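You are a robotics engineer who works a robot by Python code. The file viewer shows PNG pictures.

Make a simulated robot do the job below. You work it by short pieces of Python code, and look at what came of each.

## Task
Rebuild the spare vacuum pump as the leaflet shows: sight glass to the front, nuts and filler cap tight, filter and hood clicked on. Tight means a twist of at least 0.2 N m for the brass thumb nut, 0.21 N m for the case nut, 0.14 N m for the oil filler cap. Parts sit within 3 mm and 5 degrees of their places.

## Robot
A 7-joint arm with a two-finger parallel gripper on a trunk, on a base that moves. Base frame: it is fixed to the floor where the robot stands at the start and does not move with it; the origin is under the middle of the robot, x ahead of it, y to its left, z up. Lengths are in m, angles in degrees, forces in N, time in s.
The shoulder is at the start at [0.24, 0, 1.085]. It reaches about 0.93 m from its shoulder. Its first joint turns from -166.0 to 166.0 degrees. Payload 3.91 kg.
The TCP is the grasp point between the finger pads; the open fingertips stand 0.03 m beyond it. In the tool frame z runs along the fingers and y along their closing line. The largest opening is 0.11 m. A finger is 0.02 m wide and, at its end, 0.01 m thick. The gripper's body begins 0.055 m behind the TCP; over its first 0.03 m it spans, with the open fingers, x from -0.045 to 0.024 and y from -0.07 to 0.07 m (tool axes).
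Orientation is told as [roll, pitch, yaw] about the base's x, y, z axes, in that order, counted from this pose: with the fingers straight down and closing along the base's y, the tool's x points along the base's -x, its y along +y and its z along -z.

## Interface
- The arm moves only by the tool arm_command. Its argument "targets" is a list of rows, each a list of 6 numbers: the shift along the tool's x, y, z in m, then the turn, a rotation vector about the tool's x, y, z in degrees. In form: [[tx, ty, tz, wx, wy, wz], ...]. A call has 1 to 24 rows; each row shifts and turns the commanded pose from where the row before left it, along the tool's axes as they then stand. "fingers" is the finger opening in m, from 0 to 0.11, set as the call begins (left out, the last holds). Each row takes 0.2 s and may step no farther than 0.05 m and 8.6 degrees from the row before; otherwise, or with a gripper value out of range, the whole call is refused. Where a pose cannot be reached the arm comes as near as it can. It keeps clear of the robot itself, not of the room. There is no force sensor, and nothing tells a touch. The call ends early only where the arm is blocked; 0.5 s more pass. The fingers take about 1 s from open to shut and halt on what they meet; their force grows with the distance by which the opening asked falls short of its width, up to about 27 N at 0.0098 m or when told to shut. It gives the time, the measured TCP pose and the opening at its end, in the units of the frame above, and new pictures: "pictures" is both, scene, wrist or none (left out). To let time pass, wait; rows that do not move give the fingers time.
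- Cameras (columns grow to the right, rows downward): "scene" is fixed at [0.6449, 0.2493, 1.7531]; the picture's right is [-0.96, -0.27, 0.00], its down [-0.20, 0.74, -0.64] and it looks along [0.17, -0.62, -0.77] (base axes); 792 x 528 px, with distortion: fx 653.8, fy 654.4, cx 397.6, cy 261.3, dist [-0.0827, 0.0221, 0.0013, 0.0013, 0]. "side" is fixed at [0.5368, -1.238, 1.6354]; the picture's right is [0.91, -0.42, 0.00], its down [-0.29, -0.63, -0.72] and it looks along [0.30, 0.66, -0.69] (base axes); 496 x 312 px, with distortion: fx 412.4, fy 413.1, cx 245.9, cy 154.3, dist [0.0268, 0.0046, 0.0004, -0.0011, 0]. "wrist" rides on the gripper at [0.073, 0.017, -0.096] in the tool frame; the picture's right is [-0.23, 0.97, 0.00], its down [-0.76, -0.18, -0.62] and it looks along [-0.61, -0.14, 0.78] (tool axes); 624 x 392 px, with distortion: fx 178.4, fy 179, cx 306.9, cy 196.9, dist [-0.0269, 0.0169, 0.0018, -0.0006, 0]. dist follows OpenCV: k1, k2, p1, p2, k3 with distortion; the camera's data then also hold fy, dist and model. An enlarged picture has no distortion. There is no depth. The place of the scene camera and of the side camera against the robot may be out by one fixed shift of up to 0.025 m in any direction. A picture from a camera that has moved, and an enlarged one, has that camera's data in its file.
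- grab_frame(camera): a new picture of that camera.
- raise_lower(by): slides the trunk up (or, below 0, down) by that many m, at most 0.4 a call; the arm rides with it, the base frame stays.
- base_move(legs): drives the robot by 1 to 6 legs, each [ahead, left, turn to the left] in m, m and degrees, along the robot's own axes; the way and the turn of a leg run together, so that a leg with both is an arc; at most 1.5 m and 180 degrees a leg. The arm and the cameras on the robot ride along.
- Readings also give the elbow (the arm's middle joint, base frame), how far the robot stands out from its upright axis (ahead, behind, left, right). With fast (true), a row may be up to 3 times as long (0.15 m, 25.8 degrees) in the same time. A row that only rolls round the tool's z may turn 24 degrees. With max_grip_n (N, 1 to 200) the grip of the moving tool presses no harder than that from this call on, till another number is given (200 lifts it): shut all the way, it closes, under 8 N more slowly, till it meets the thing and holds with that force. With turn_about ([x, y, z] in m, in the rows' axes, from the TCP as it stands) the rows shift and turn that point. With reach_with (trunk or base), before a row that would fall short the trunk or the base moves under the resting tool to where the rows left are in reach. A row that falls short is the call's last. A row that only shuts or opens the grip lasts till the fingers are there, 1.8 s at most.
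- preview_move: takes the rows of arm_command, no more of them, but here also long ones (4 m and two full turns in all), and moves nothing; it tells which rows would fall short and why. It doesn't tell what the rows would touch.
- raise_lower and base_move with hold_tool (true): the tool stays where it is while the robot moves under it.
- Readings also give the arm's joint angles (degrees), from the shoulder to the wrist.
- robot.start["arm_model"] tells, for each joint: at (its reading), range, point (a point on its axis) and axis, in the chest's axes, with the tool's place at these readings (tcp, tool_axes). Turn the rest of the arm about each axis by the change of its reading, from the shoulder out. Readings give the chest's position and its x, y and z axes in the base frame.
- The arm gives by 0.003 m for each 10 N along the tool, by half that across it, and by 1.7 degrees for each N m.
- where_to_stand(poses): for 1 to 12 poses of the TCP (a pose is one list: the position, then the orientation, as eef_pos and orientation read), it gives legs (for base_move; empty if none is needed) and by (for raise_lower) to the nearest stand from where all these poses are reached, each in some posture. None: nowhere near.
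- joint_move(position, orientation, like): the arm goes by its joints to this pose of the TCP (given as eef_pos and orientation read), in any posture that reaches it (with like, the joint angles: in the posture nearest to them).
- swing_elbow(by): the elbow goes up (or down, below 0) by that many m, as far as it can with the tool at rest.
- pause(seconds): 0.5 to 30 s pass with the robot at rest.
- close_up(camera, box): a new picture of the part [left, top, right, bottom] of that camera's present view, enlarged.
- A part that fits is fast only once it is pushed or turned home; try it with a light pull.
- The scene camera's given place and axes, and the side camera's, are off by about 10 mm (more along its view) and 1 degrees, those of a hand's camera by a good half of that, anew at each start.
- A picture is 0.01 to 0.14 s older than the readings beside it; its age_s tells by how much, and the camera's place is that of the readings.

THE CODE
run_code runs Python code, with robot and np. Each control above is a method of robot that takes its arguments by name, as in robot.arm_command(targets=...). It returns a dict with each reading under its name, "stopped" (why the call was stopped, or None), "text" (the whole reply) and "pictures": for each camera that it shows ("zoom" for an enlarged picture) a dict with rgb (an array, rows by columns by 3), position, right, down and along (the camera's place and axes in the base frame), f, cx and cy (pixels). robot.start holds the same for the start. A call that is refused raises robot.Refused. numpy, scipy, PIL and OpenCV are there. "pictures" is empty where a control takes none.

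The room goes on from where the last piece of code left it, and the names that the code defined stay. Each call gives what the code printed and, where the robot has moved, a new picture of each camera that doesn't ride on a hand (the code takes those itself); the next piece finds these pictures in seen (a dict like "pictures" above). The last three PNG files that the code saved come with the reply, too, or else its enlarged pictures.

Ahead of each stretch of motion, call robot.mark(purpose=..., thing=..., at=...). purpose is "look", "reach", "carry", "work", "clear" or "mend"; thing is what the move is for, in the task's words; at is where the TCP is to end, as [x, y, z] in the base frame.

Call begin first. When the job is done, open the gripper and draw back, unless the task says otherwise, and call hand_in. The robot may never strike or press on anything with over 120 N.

Request:
begin()

```text
The code runs in /workdir/runs/start0.
time_s: 0.0
eef_pos: [0.5418, 0.0487, 1.1508]
orientation: [0.0, 0.0, -0.1]
finger_gap: 0.1099
joint angles: [-72.5, 103.6, 49.8, 122.5, 54.2, 113.8, 117.2]
elbow: [0.368, 0.3193, 1.1944]
trunk travel left (down, up): [-0.6, 0.082]
robot x, y, heading: [-0.0059, -0.0019, 0.0]
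stands out: [0.591, 0.34, 0.387, 0.34]
chest position: [0.1401, 0.0008, 1.0847]
chest axes: [[1.0, 0.0, 0.0], [0.0, 1.0, 0.0], [0.0, 0.0, 1.0]]
at 0 s; pictures: scene, side
```

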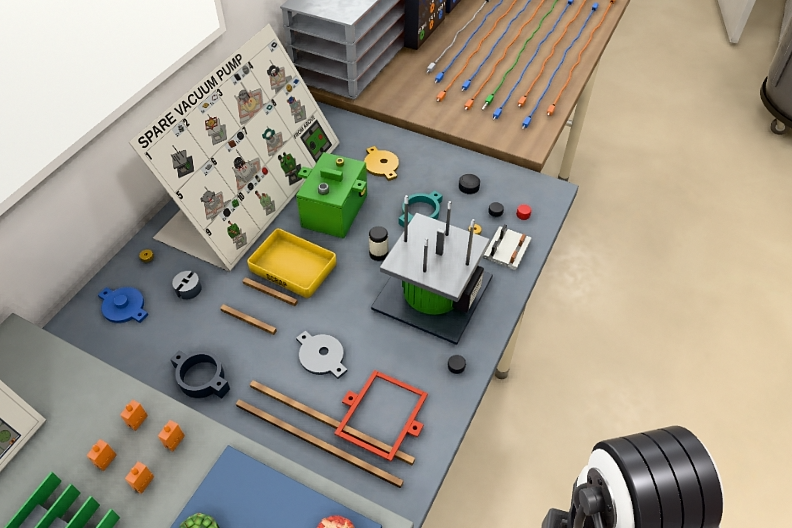

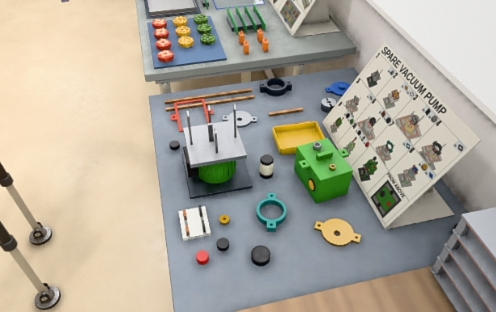

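```python
import numpy as np
from PIL import Image
print(robot.start.keys())
print(robot.start['arm_model'])
def save(p,name,scale=1):
    im=Image.fromarray(p['rgb'])
    if scale!=1: im=im.resize((int(im.width*scale),int(im.height*scale)),Image.LANCZOS)
    im.save(name)
r=robot.close_up(camera='scene',box=[120,15,350,275])
print(r['text']); p=r['pictures']['zoom']; print({k:v for k,v in p.items() if k!='rgb'},p['rgb'].shape)
save(p,'a.png')
r=robot.close_up(camera='side',box=[310,35,490,235])
save(r['pictures']['zoom'],'b.png')
r=robot.grab_frame(camera='wrist')
save(r['pictures']['wrist'],'c.png')
print({k:v for k,v in r['pictures']['wrist'].items() if k!='rgb'})
```

```text
dict_keys(['stopped', 'text', 'time_s', 'eef_pos', 'orientation', 'finger_gap', 'joint angles', 'elbow', 'trunk travel left (down, up)', 'robot x, y, heading', 'stands out', 'chest position', 'chest axes', 'pictures', 'arm_model'])
{'at': [-72.48, 103.57, 49.77, 122.49, 54.22, 113.77, 117.21], 'range': [[-164.0, 164.0], [-66.0, 124.0], [-147.0, 147.0], [2.0, 147.0], [-164.0, 164.0], [-115.0, 115.0], [-172.0, 172.0]], 'point': [[0.1, 0.0, 0.1], [0.1, 0.0, 0.0], [0.1316, 0.1001, 0.0253], [0.2294, 0.3205, 0.1066], [0.2992, 0.2473, 0.172], [0.4017, 0.0481, 0.2708], [0.4017, 0.0481, 0.2008]], 'axis': [[0.0, 0.0, -1.0], [0.9536, -0.301, 0.0], [0.2926, 0.927, 0.2347], [0.6698, -0.0235, -0.7421], [0.4185, -0.8137, 0.4035], [0.8892, 0.4575, 0.0002], [0.0004, -0.0002, -1.0]], 'slides': [False, False, False, False, False, False, False], 'tcp': [0.4018, 0.048, 0.0658], 'tool_axes': [[-1.0, -0.0003, -0.0004], [-0.0003, 1.0, -0.0002], [0.0004, -0.0002, -1.0]]}
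1.96 times; it has an f, cx and cy of its own
{'position': array([0.6449, 0.2493, 1.7531]), 'right': array([-0.9636, -0.2673,  0.    ]), 'down': array([-0.2045,  0.7373, -0.6439]), 'along': array([ 0.1721, -0.6205, -0.7651]), 'f': 1281.9, 'cx': 722.8, 'cy': 496.7, 'age_s': 0.032} (524, 792, 3)
{'position': array([0.4691, 0.0654, 1.247 ]), 'right': array([2.282e-01, 9.736e-01, 4.000e-04]), 'down': array([ 0.7603, -0.1785,  0.6245]), 'along': array([ 0.6081, -0.1422, -0.781 ]), 'f': 178.4, 'cx': 306.9, 'cy': 196.9, 'fy': 179.0, 'dist': array([-0.0269,  0.0169,  0.0018, -0.0006,  0.    ]), 'model': 'radial', 'age_s': 0.029}
at 0 s; pictures: a.png, b.png, c.png
```

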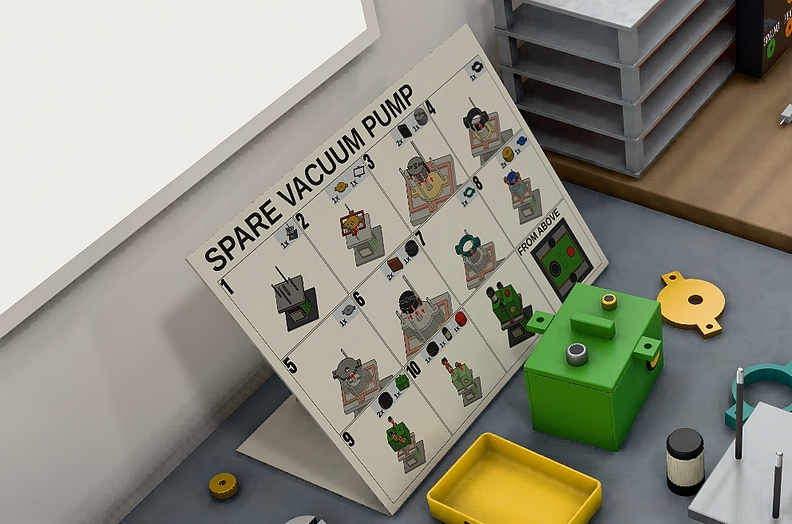

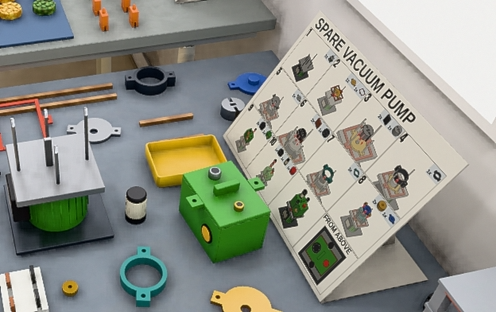

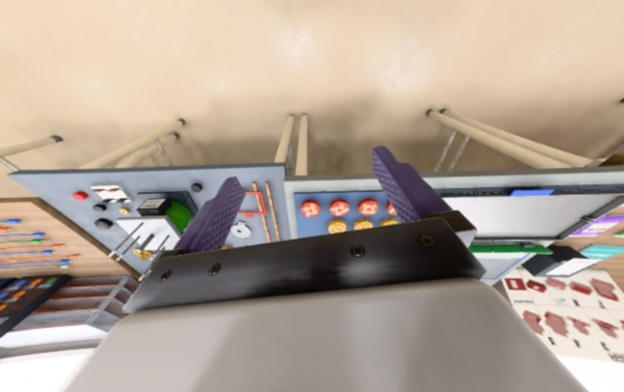

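```python
import cv2
def zoom(cam,box):
    return robot.close_up(camera=cam,box=[float(b) for b in box])['pictures']['zoom']
def proj(p,X):
    X=np.atleast_2d(np.array(X,float)); d=X-p['position']
    x=d@p['right']/(d@p['along']); y=d@p['down']/(d@p['along'])
    if 'dist' in p:
        k1,k2,p1,p2,k3=p['dist']; r2=x*x+y*y; q=1+k1*r2+k2*r2*r2+k3*r2**3
        x,y=x*q+2*p1*x*y+p2*(r2+2*x*x), y*q+p1*(r2+2*y*y)+2*p2*x*y
    return np.stack([p['f']*x+p['cx'],p.get('fy',p['f'])*y+p['cy']],-1)
def ray(p,u,v):
    x=(u-p['cx'])/p['f']; y=(v-p['cy'])/p.get('fy',p['f'])
    if 'dist' in p:
        k1,k2,p1,p2,k3=p['dist']; x0,y0=x,y
        for _ in range(30):
            r2=x*x+y*y; q=1+k1*r2+k2*r2*r2+k3*r2**3
            x=(x0-2*p1*x*y-p2*(r2+2*x*x))/q; y=(y0-p1*(r2+2*y*y)-2*p2*x*y)/q
    d=p['along']+x*p['right']+y*p['down']; return d/np.linalg.norm(d)
def onz(p,u,v,z):
    d=ray(p,u,v); return p['position']+d*(z-p['position'][2])/d[2]
def tri(obs):
    A=np.zeros((3,3));b=np.zeros(3)
    for p,u,v in obs:
        d=ray(p,u,v);M=np.eye(3)-np.outer(d,d);A+=M;b+=M@p['position']
    X=np.linalg.solve(A,b)
    return X,[float(np.linalg.norm(np.cross(X-p['position'],ray(p,u,v)))) for p,u,v in obs]
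for i,b in enumerate([[150,90,282,178],[200,40,332,128],[180,165,312,253]]):
    save(zoom('scene',b),f'z{i}.png',1.5)
```

```text
at 0 s; pictures: z0.png, z1.png, z2.png
```

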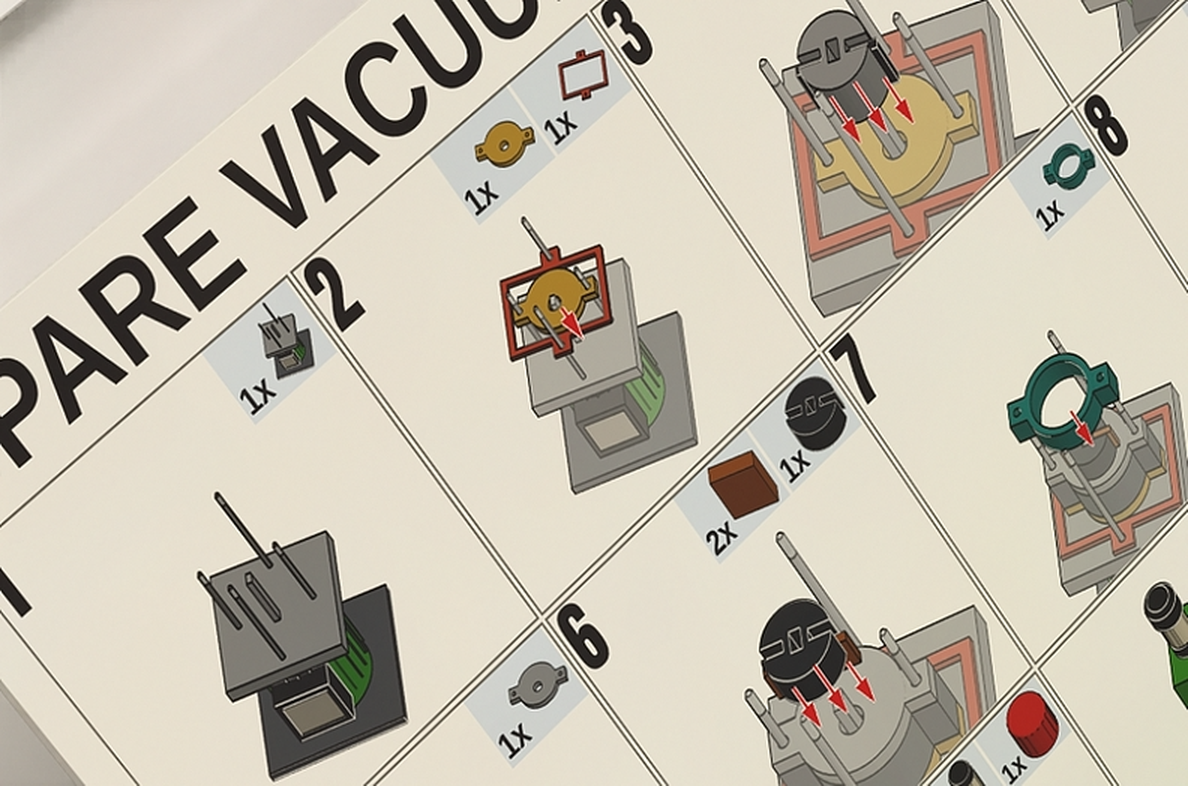

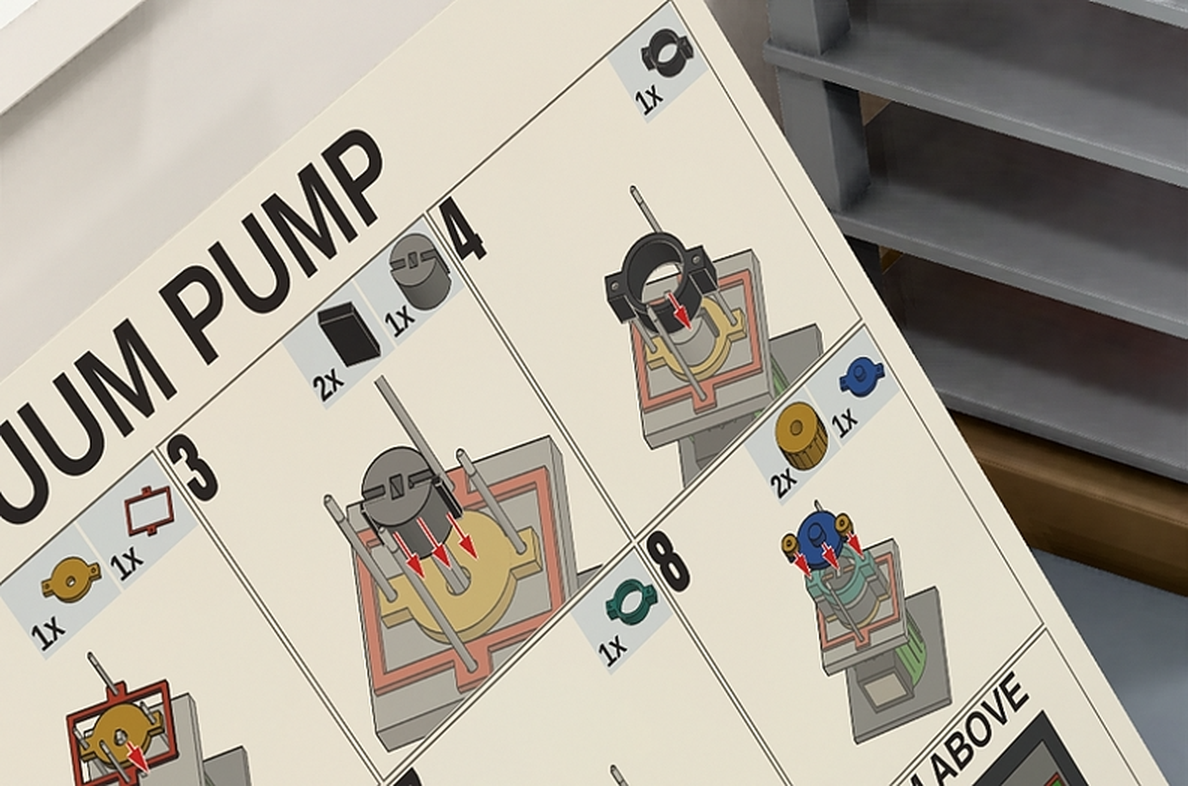

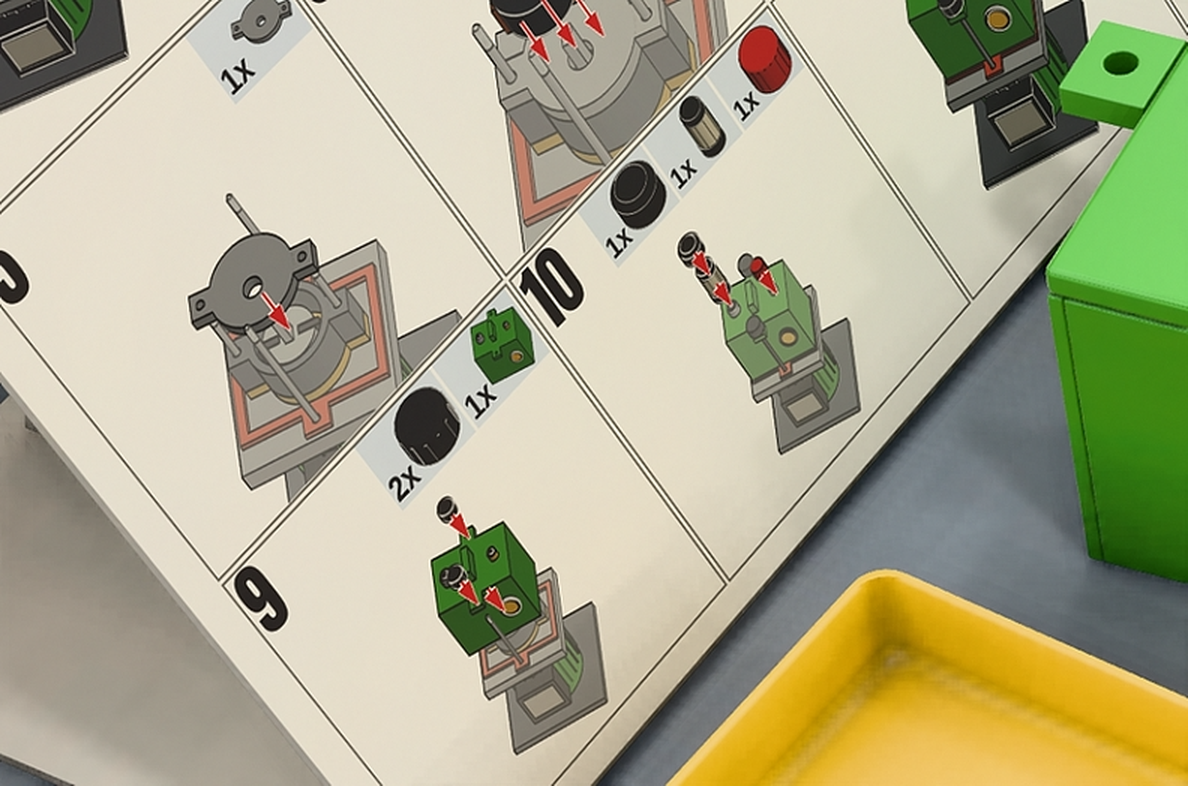

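```python
S=robot.grab_frame(camera='scene')['pictures']['scene']; D=robot.grab_frame(camera='side')['pictures']['side']
print({k:v for k,v in S.items() if k!='rgb'});print({k:v for k,v in D.items() if k!='rgb'})
def sample3d(cam,P,full=None):
    # P: HxWx3 world points -> image sampled from 6x zooms
    full=full or robot.grab_frame(camera=cam)['pictures'][cam]
    H,W=P.shape[:2]; uv=proj(full,P.reshape(-1,3)).reshape(H,W,2)
    h0,w0=full['rgb'].shape[:2]; tw,th=w0/6,h0/6
    out=np.zeros((H,W,3),np.uint8); done=np.zeros((H,W),bool)
    u0,v0=np.clip(uv.reshape(-1,2).min(0),0,None); u1,v1=np.minimum(uv.reshape(-1,2).max(0),[w0,h0])
    for y in np.arange(v0-4,v1,th*0.8):
        for x in np.arange(u0-4,u1,tw*0.8):
            x_=min(max(x,0),w0-tw); y_=min(max(y,0),h0-th)
            m=(uv[...,0]>=x_)&(uv[...,0]<=x_+tw)&(uv[...,1]>=y_)&(uv[...,1]<=y_+th)&~done
            if not m.any(): continue
            z=zoom(cam,[x_,y_,x_+tw,y_+th]); q=proj(z,P.reshape(-1,3)).reshape(H,W,2).astype(np.float32)
            zh,zw=z['rgb'].shape[:2]
            m=(q[...,0]>=2)&(q[...,0]<=zw-3)&(q[...,1]>=2)&(q[...,1]<=zh-3)&~done
            im=cv2.remap(z['rgb'],q[...,0],q[...,1],cv2.INTER_CUBIC)
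            out[m]=im[m]; done|=m
    return out
TL=tri([(S,129,143),(D,385,43)]);TR=tri([(S,270,25),(D,482,139)]);BL=tri([(S,229,271),(D,322,121)]);BR=tri([(S,340,147),(D,384,228)])
print(TL,TR,BL,BR)
a,b,c=TL[0],TR[0],BL[0]
ex=(b-a);ey=(c-a)
W=2000;H=int(W*np.linalg.norm(ey)/np.linalg.norm(ex))
g=np.stack(np.meshgrid(np.linspace(-.03,1.03,W),np.linspace(-.03,1.03,H)),-1)
P=a+g[...,:1]*ex+g[...,1:]*ey
leaf=sample3d('scene',P)
Image.fromarray(leaf).save('leaf.png');print(leaf.shape)
```

```text
{'position': array([0.6449, 0.2493, 1.7531]), 'right': array([-0.9636, -0.2673,  0.    ]), 'down': array([-0.2045,  0.7373, -0.6439]), 'along': array([ 0.1721, -0.6205, -0.7651]), 'f': 653.8, 'cx': 397.6, 'cy': 261.3, 'fy': 654.4, 'dist': array([-0.0827,  0.0221,  0.0013,  0.0013,  0.    ]), 'model': 'radial', 'age_s': 0.032}
{'position': array([ 0.5368, -1.238 ,  1.6354]), 'right': array([ 0.9079, -0.4192,  0.    ]), 'down': array([-0.2901, -0.6284, -0.7218]), 'along': array([ 0.3025,  0.6553, -0.6921]), 'f': 412.4, 'cx': 245.9, 'cy': 154.3, 'fy': 413.1, 'dist': array([ 0.0268,  0.0046,  0.0004, -0.0011,  0.    ]), 'model': 'radial', 'age_s': 0.043}
(array([ 1.31777357, -0.45285577,  1.05664496]), [0.00897271752249233, 0.008972717522492343]) (array([ 1.23352447, -0.86250752,  1.06115027]), [0.011881744822663822, 0.011881744822663532]) (array([ 1.17055452, -0.41786357,  0.80386889]), [0.010663163778424446, 0.010663163778424493]) (array([ 1.08931185, -0.82622896,  0.7950019 ]), [0.012604530741096232, 0.012604530741096041])
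(1408, 2000, 3)
at 0 s; pictures: leaf.png
```

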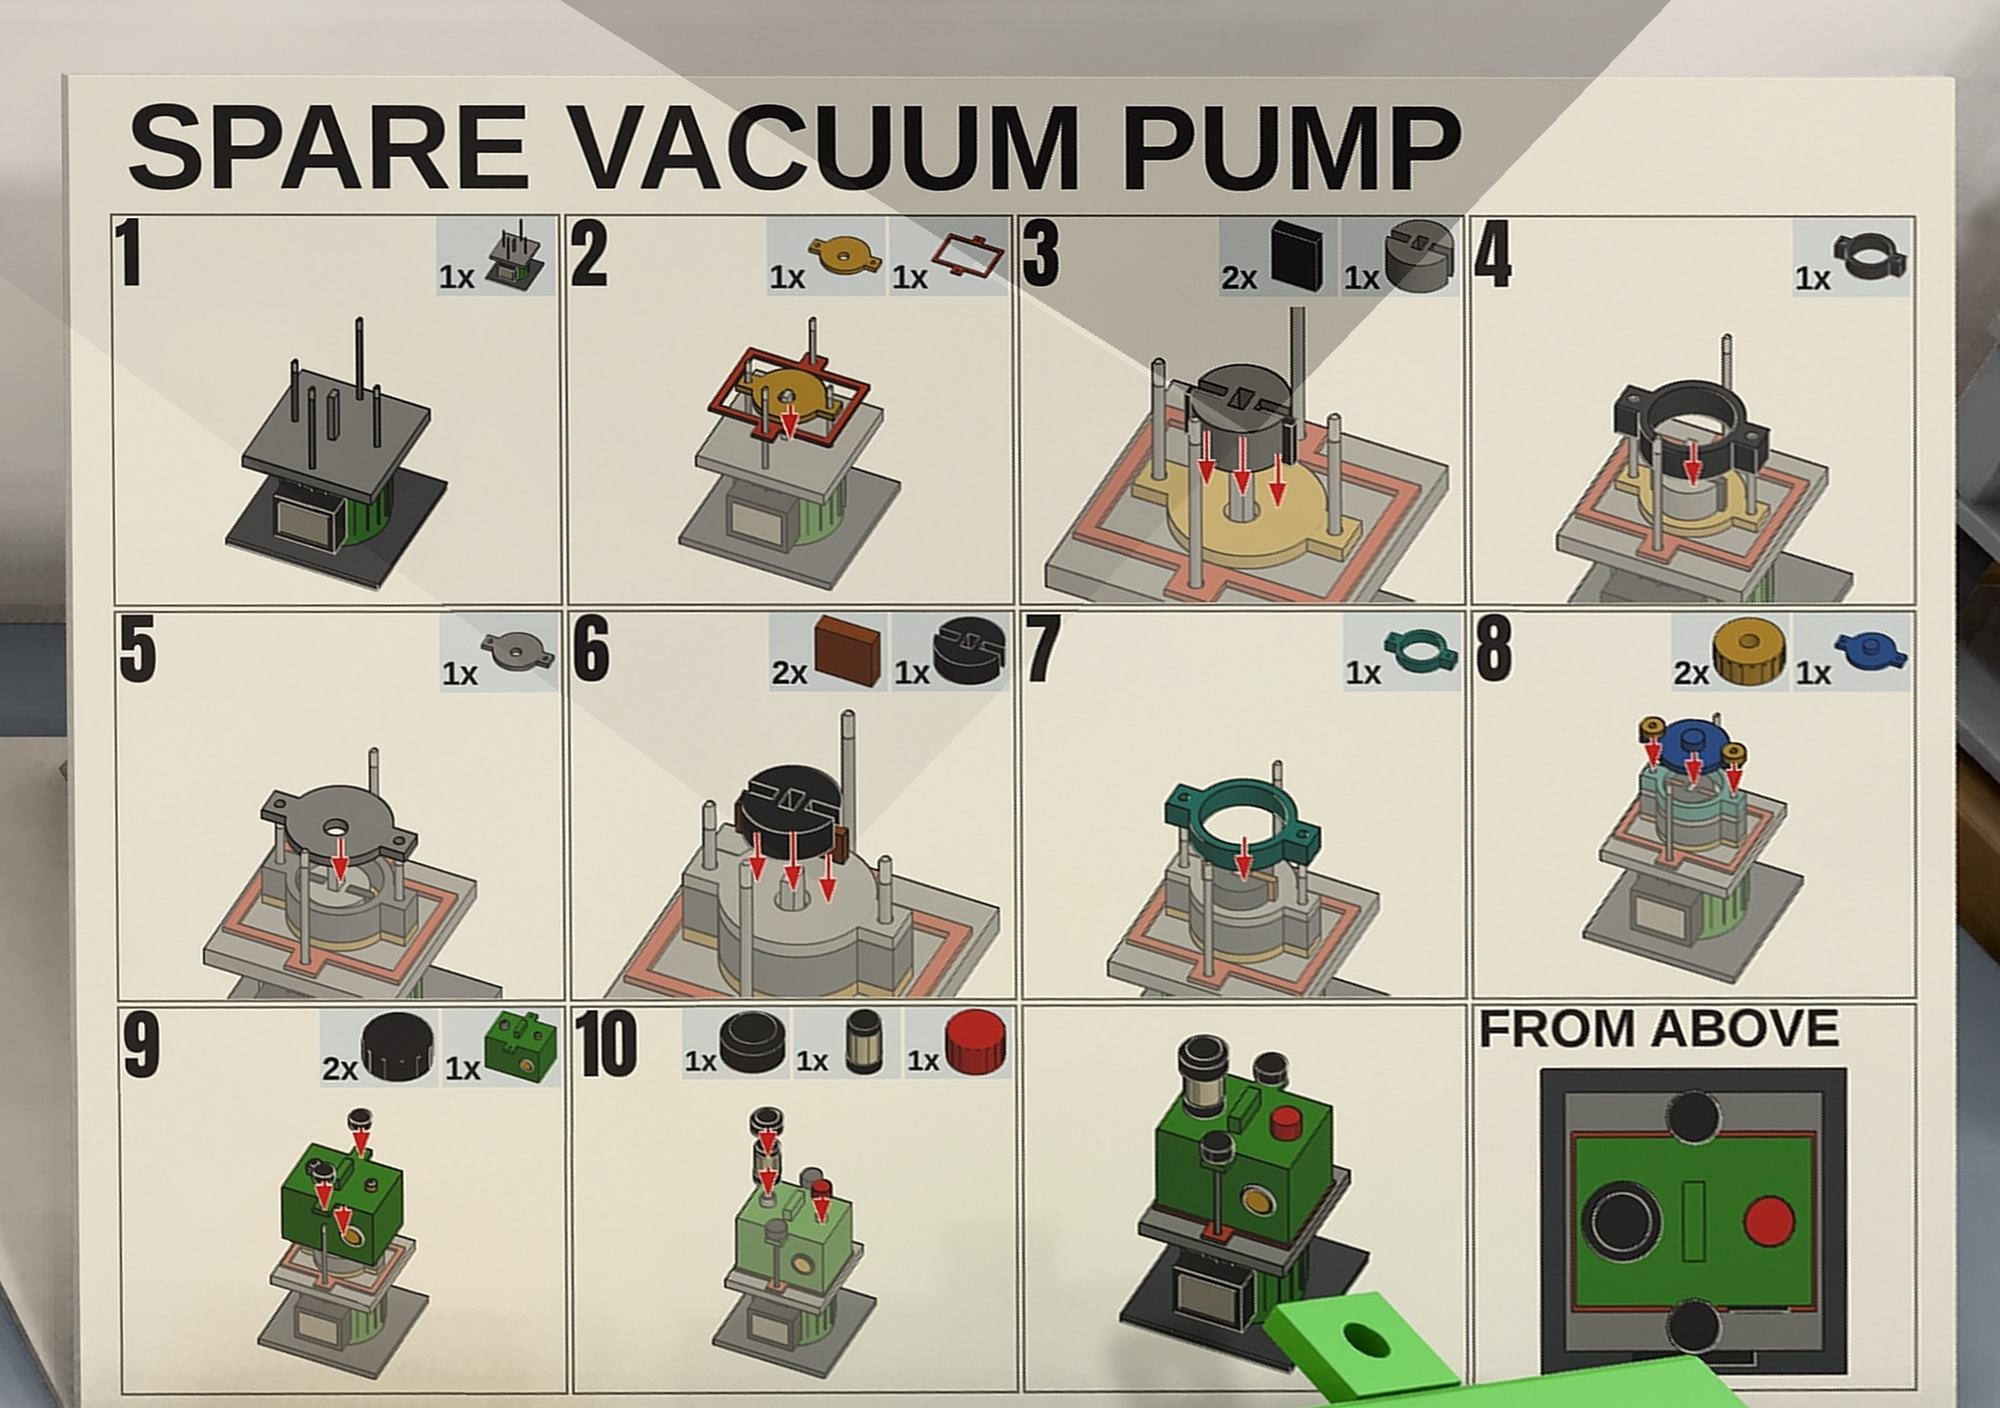

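```python
save(zoom('scene',[360,190,540,350]),'z0.png',1.6)
save(zoom('scene',[430,165,562,275]),'z1.png',1.6)
save(zoom('scene',[85,235,305,405]),'z2.png',1.6)
```

```text
at 0 s; pictures: z0.png, z1.png, z2.png
```

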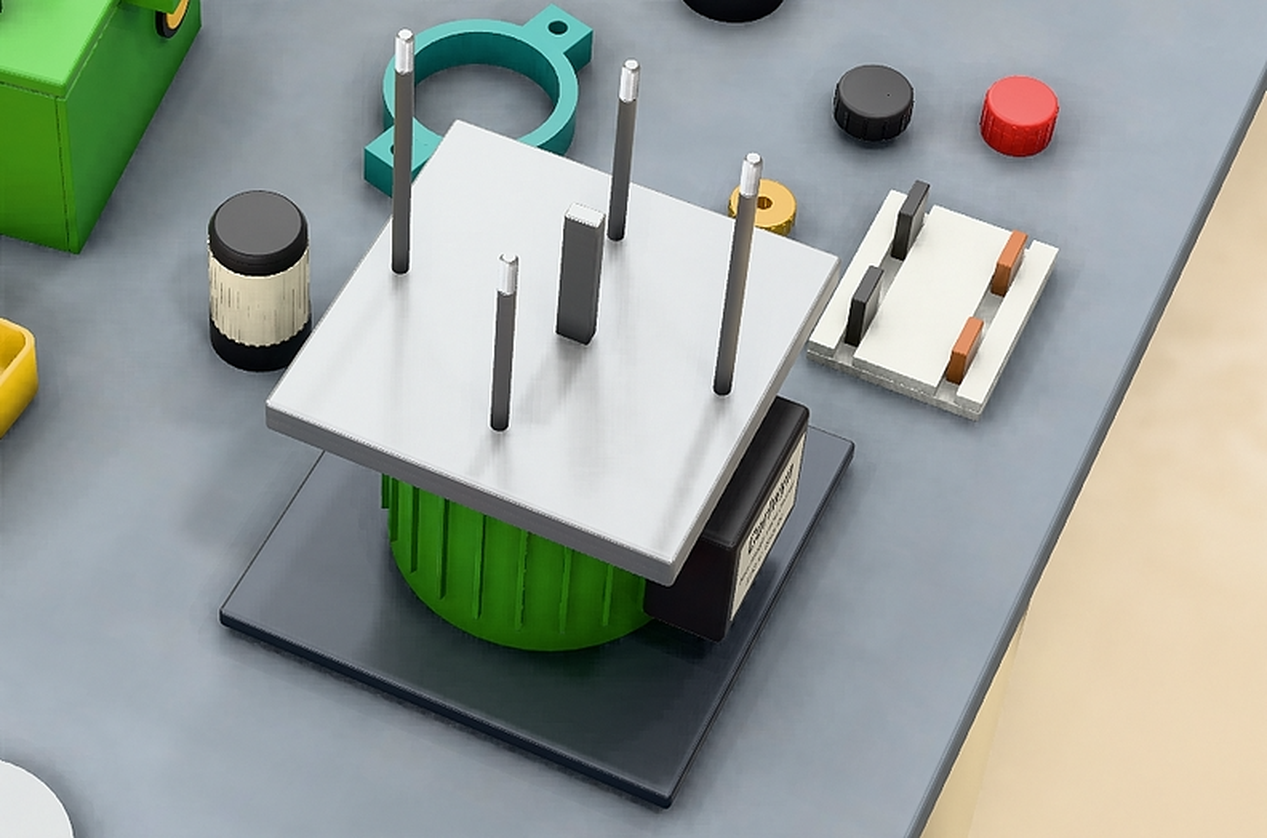

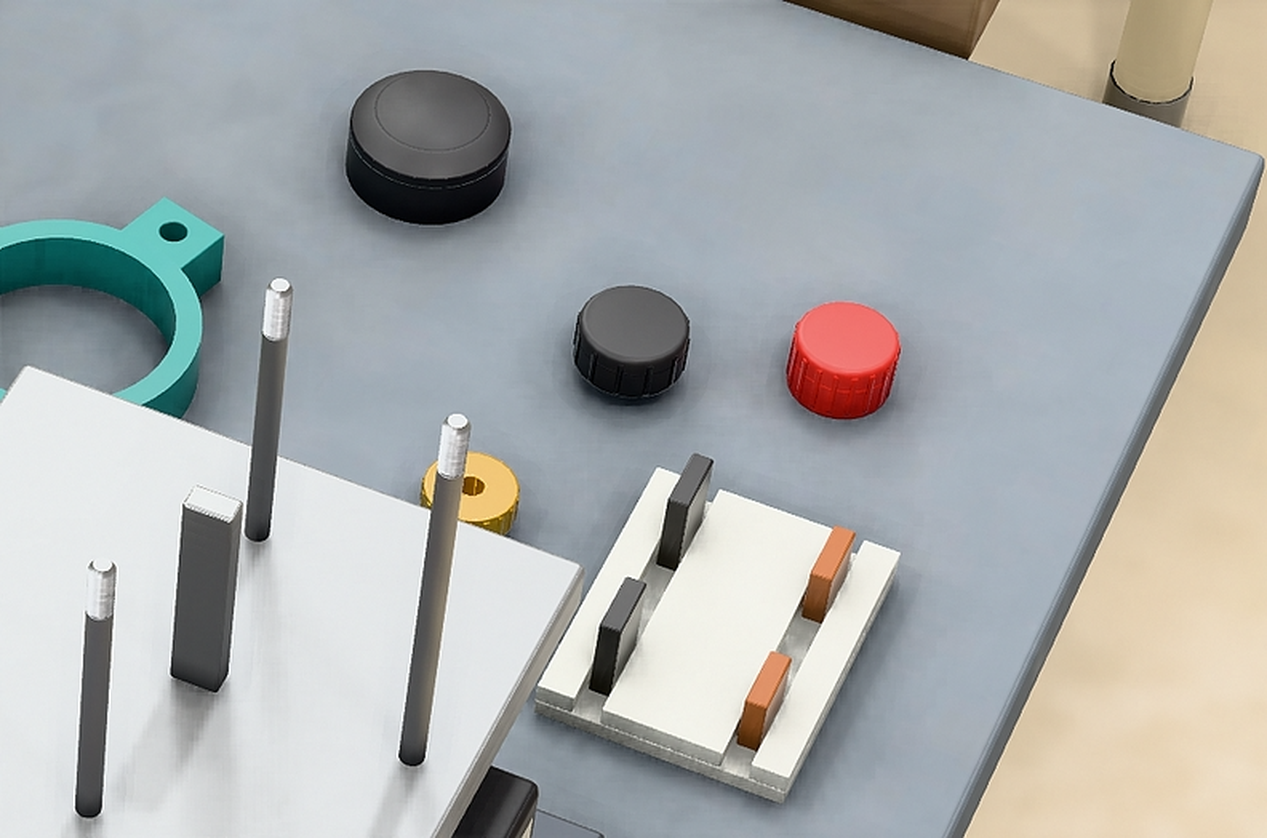

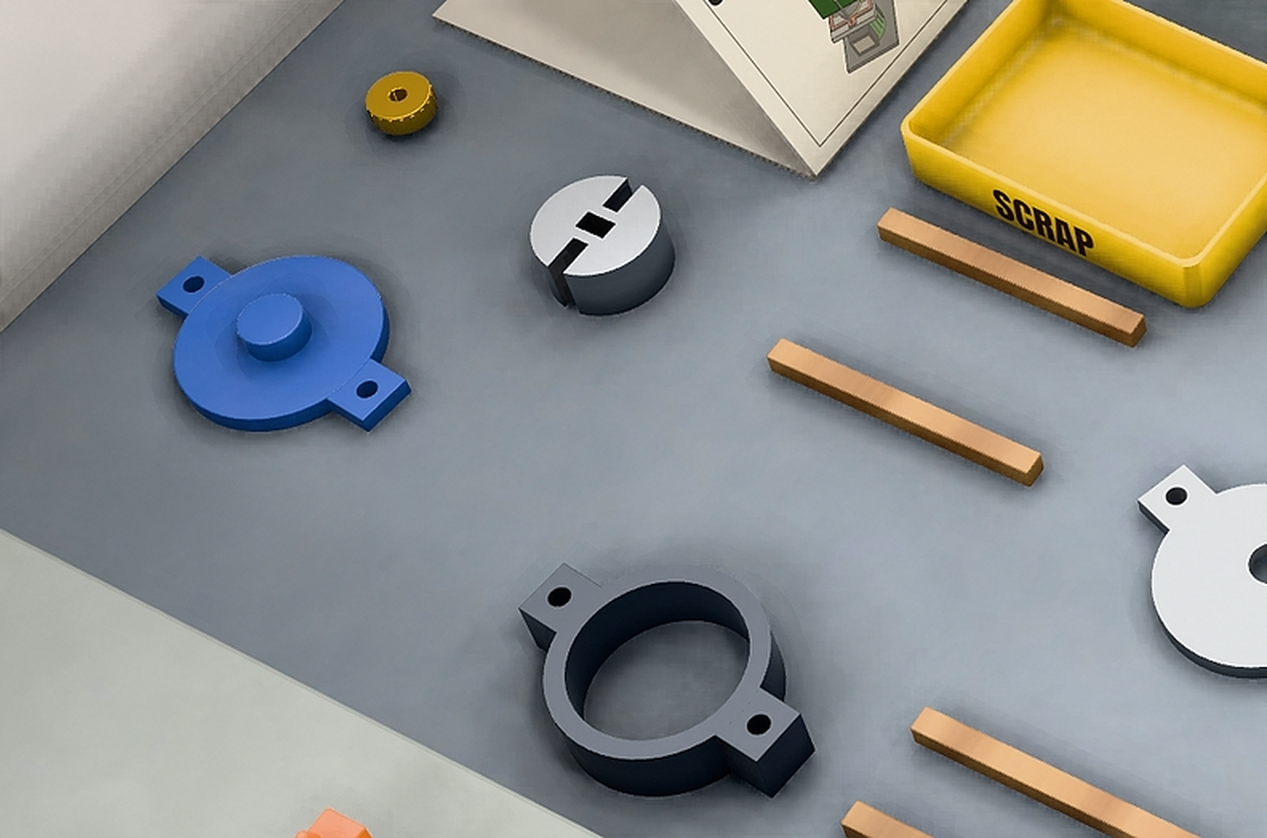

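```python
save(zoom('scene',[225,325,475,495]),'z0.png',1.6)
save(zoom('scene',[240,140,450,305]),'z1.png',1.6)
save(zoom('side',[160,75,370,275]),'z2.png',2.6)
```

```text
at 0 s; pictures: z0.png, z1.png, z2.png
```

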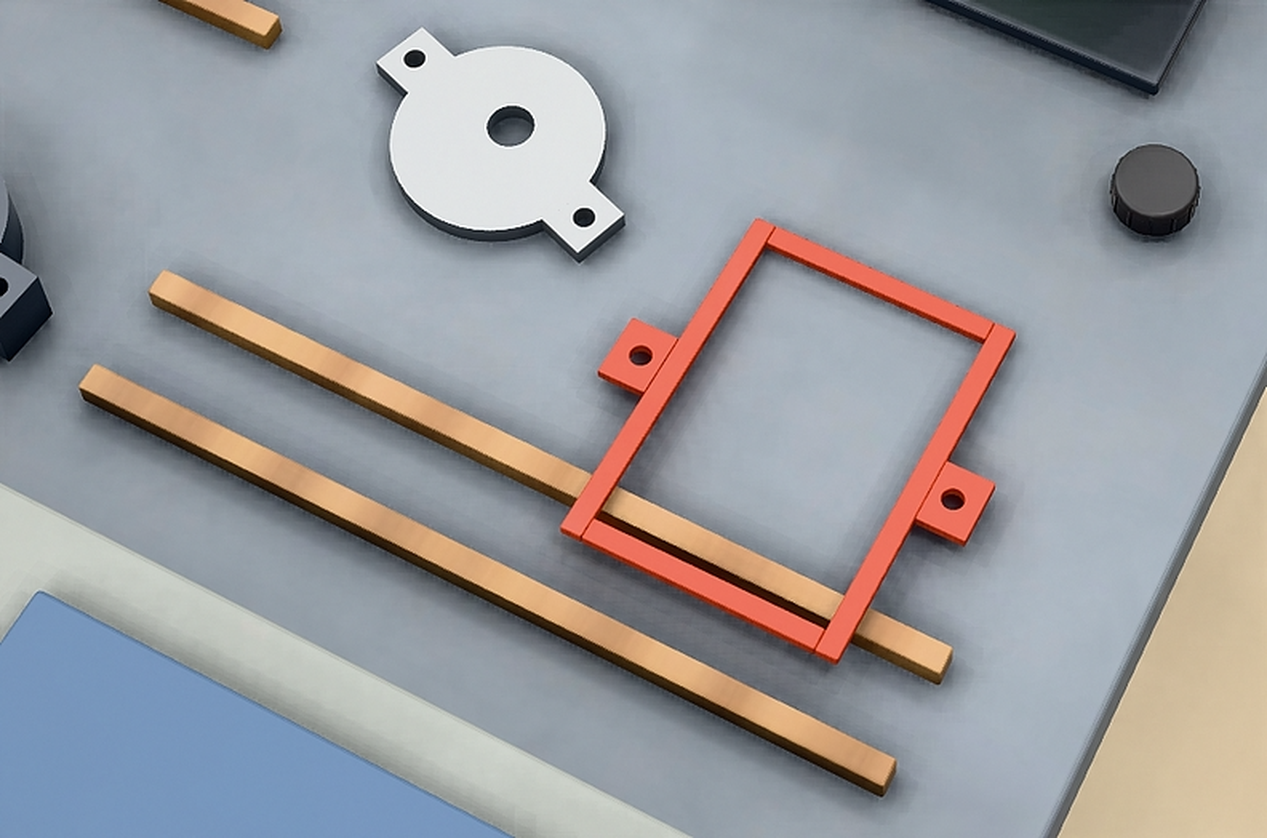

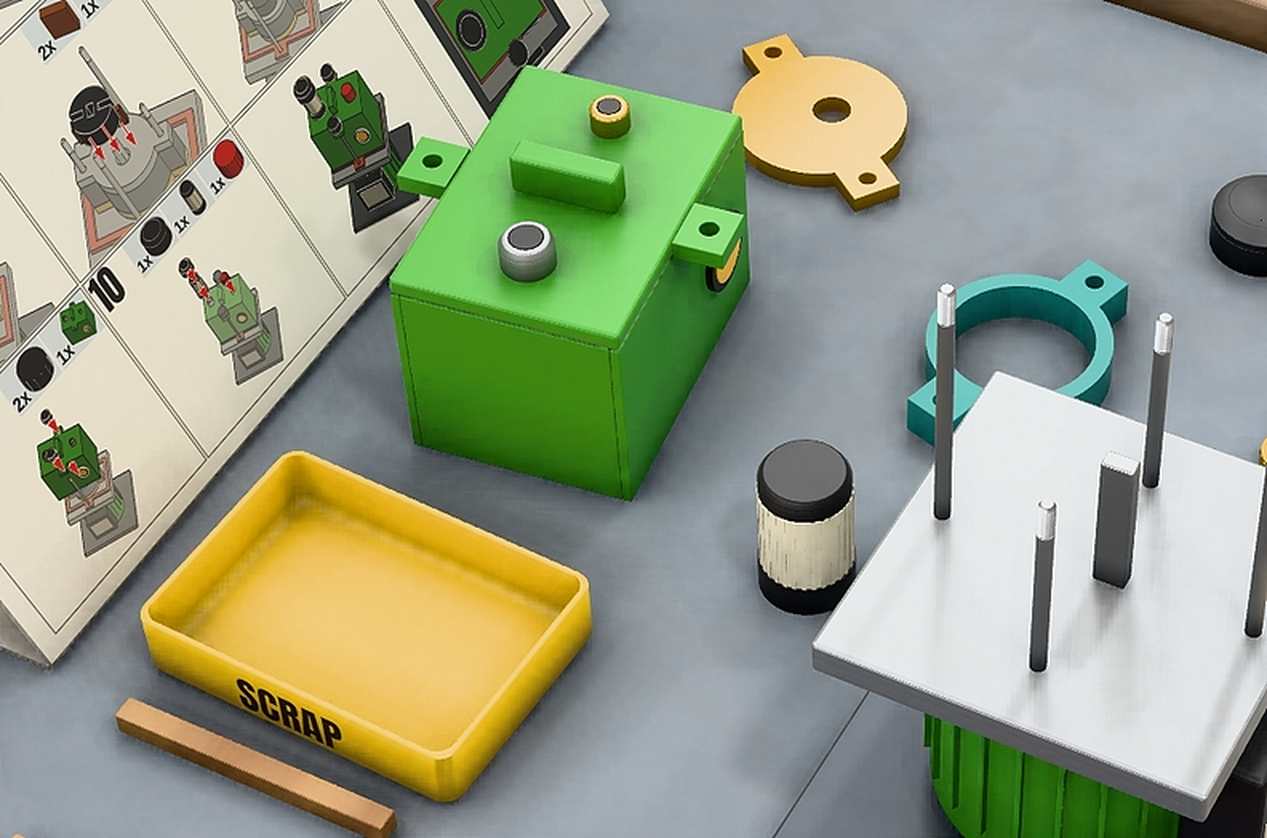

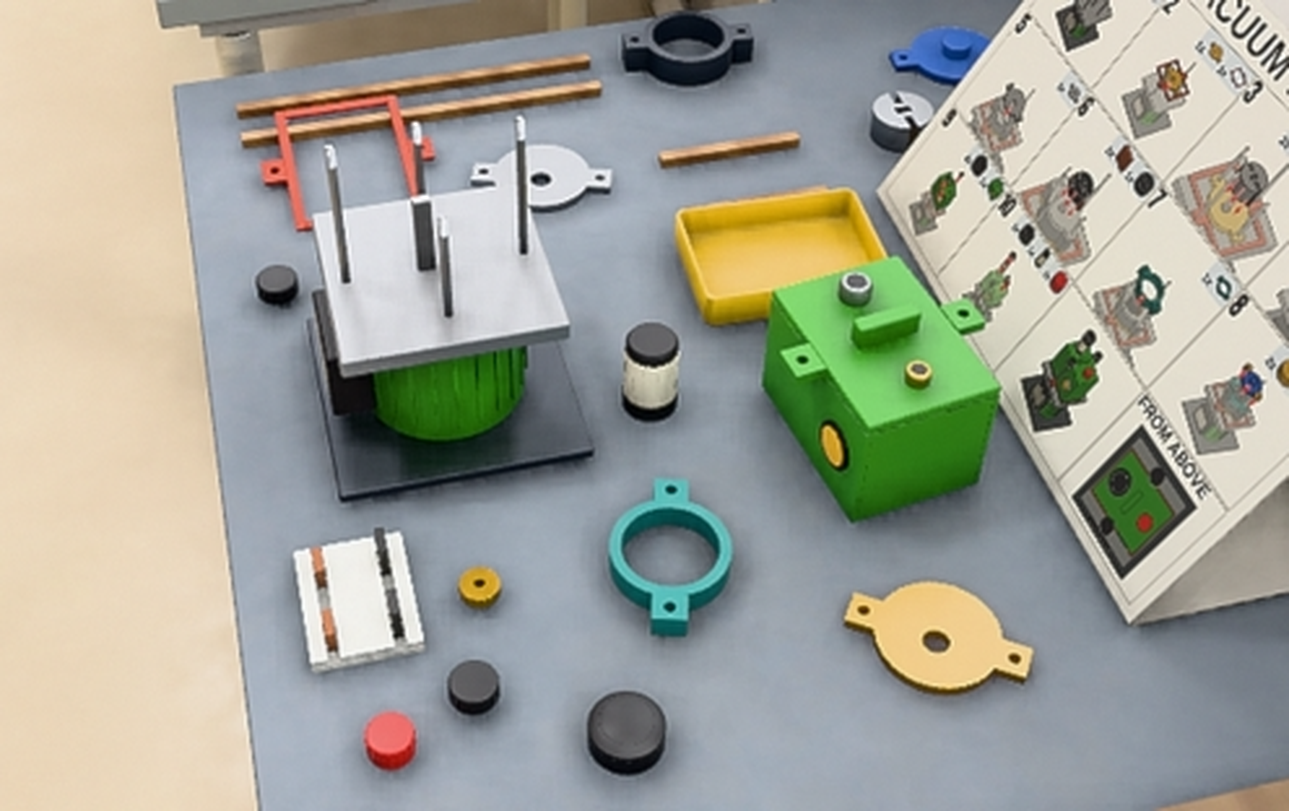

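```python
save(zoom('scene',[0,150,260,360]),'z0.png',1.6)
save(zoom('side',[300,130,496,312]),'z1.png',2.6)
save(zoom('scene',[0,300,400,528]),'z2.png',1.6)
```

```text
at 0 s; pictures: z0.png, z1.png, z2.png
```

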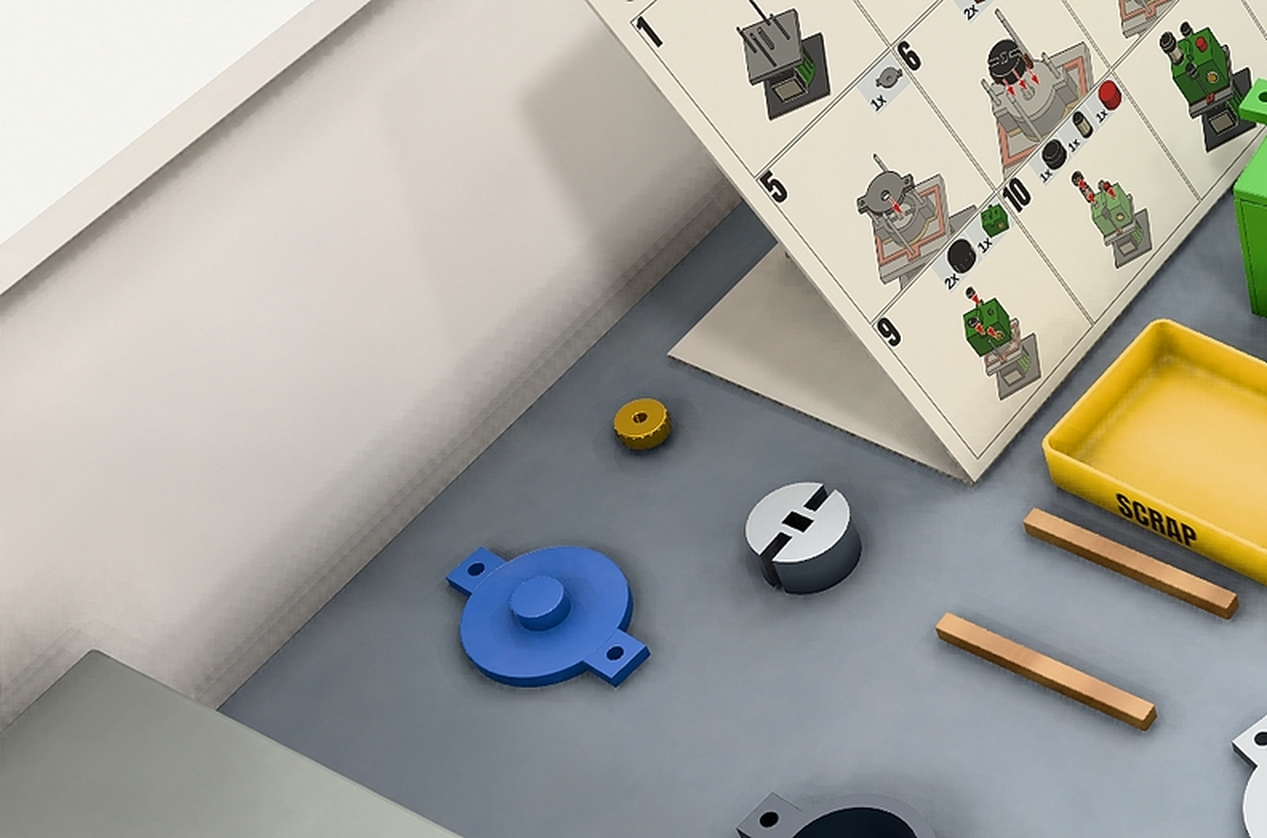

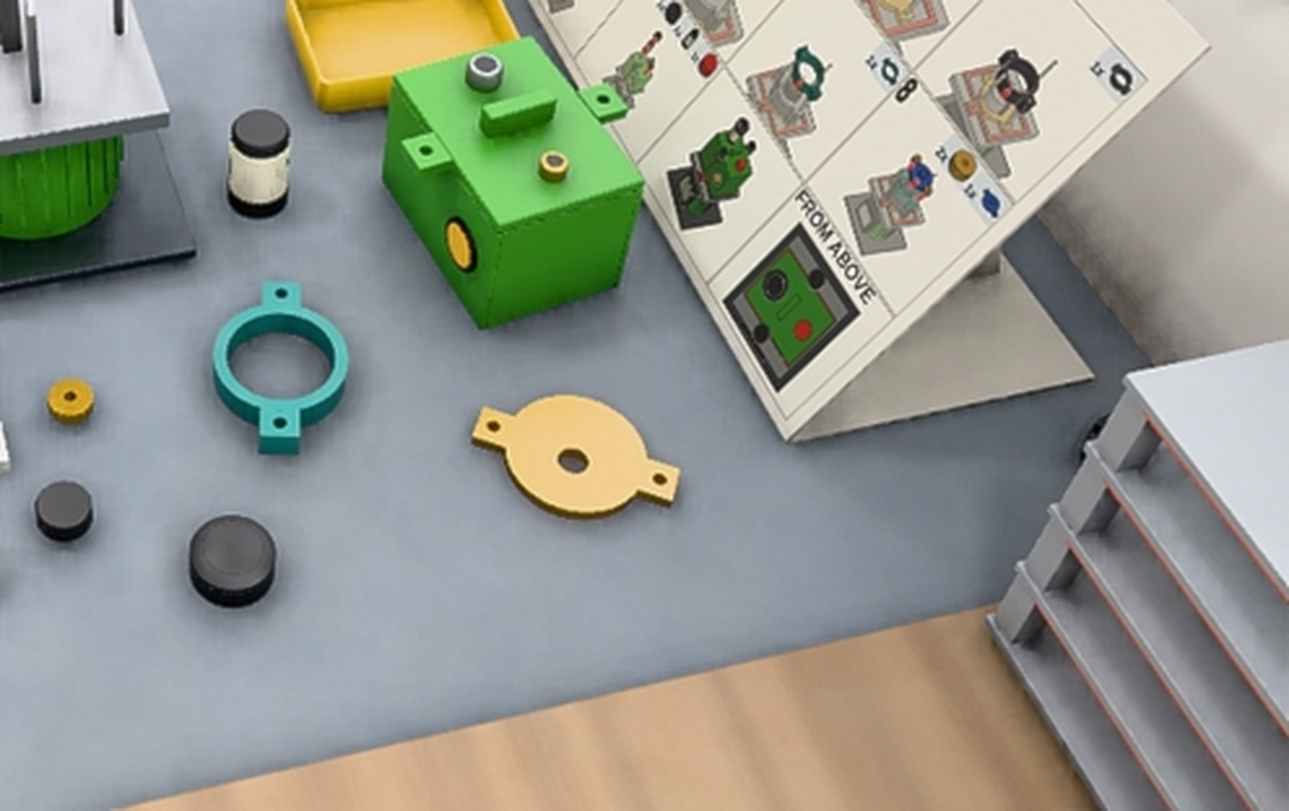

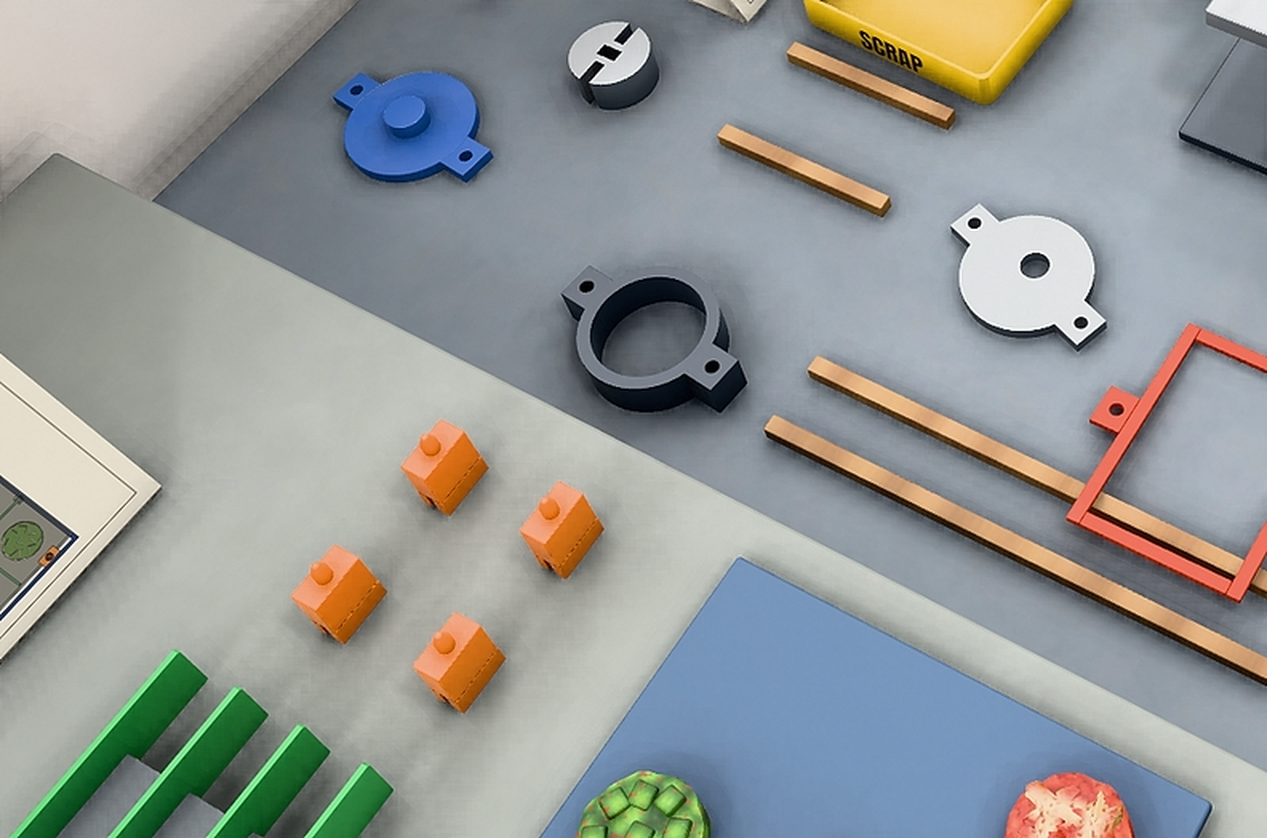

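```python
z=zoom('side',[425,200,496,252]); save(z,'z0.png',2.6)
z=zoom('scene',[240,30,372,140]); save(z,'z1.png',1.6)
```

```text
at 0 s; pictures: z0.png, z1.png
```

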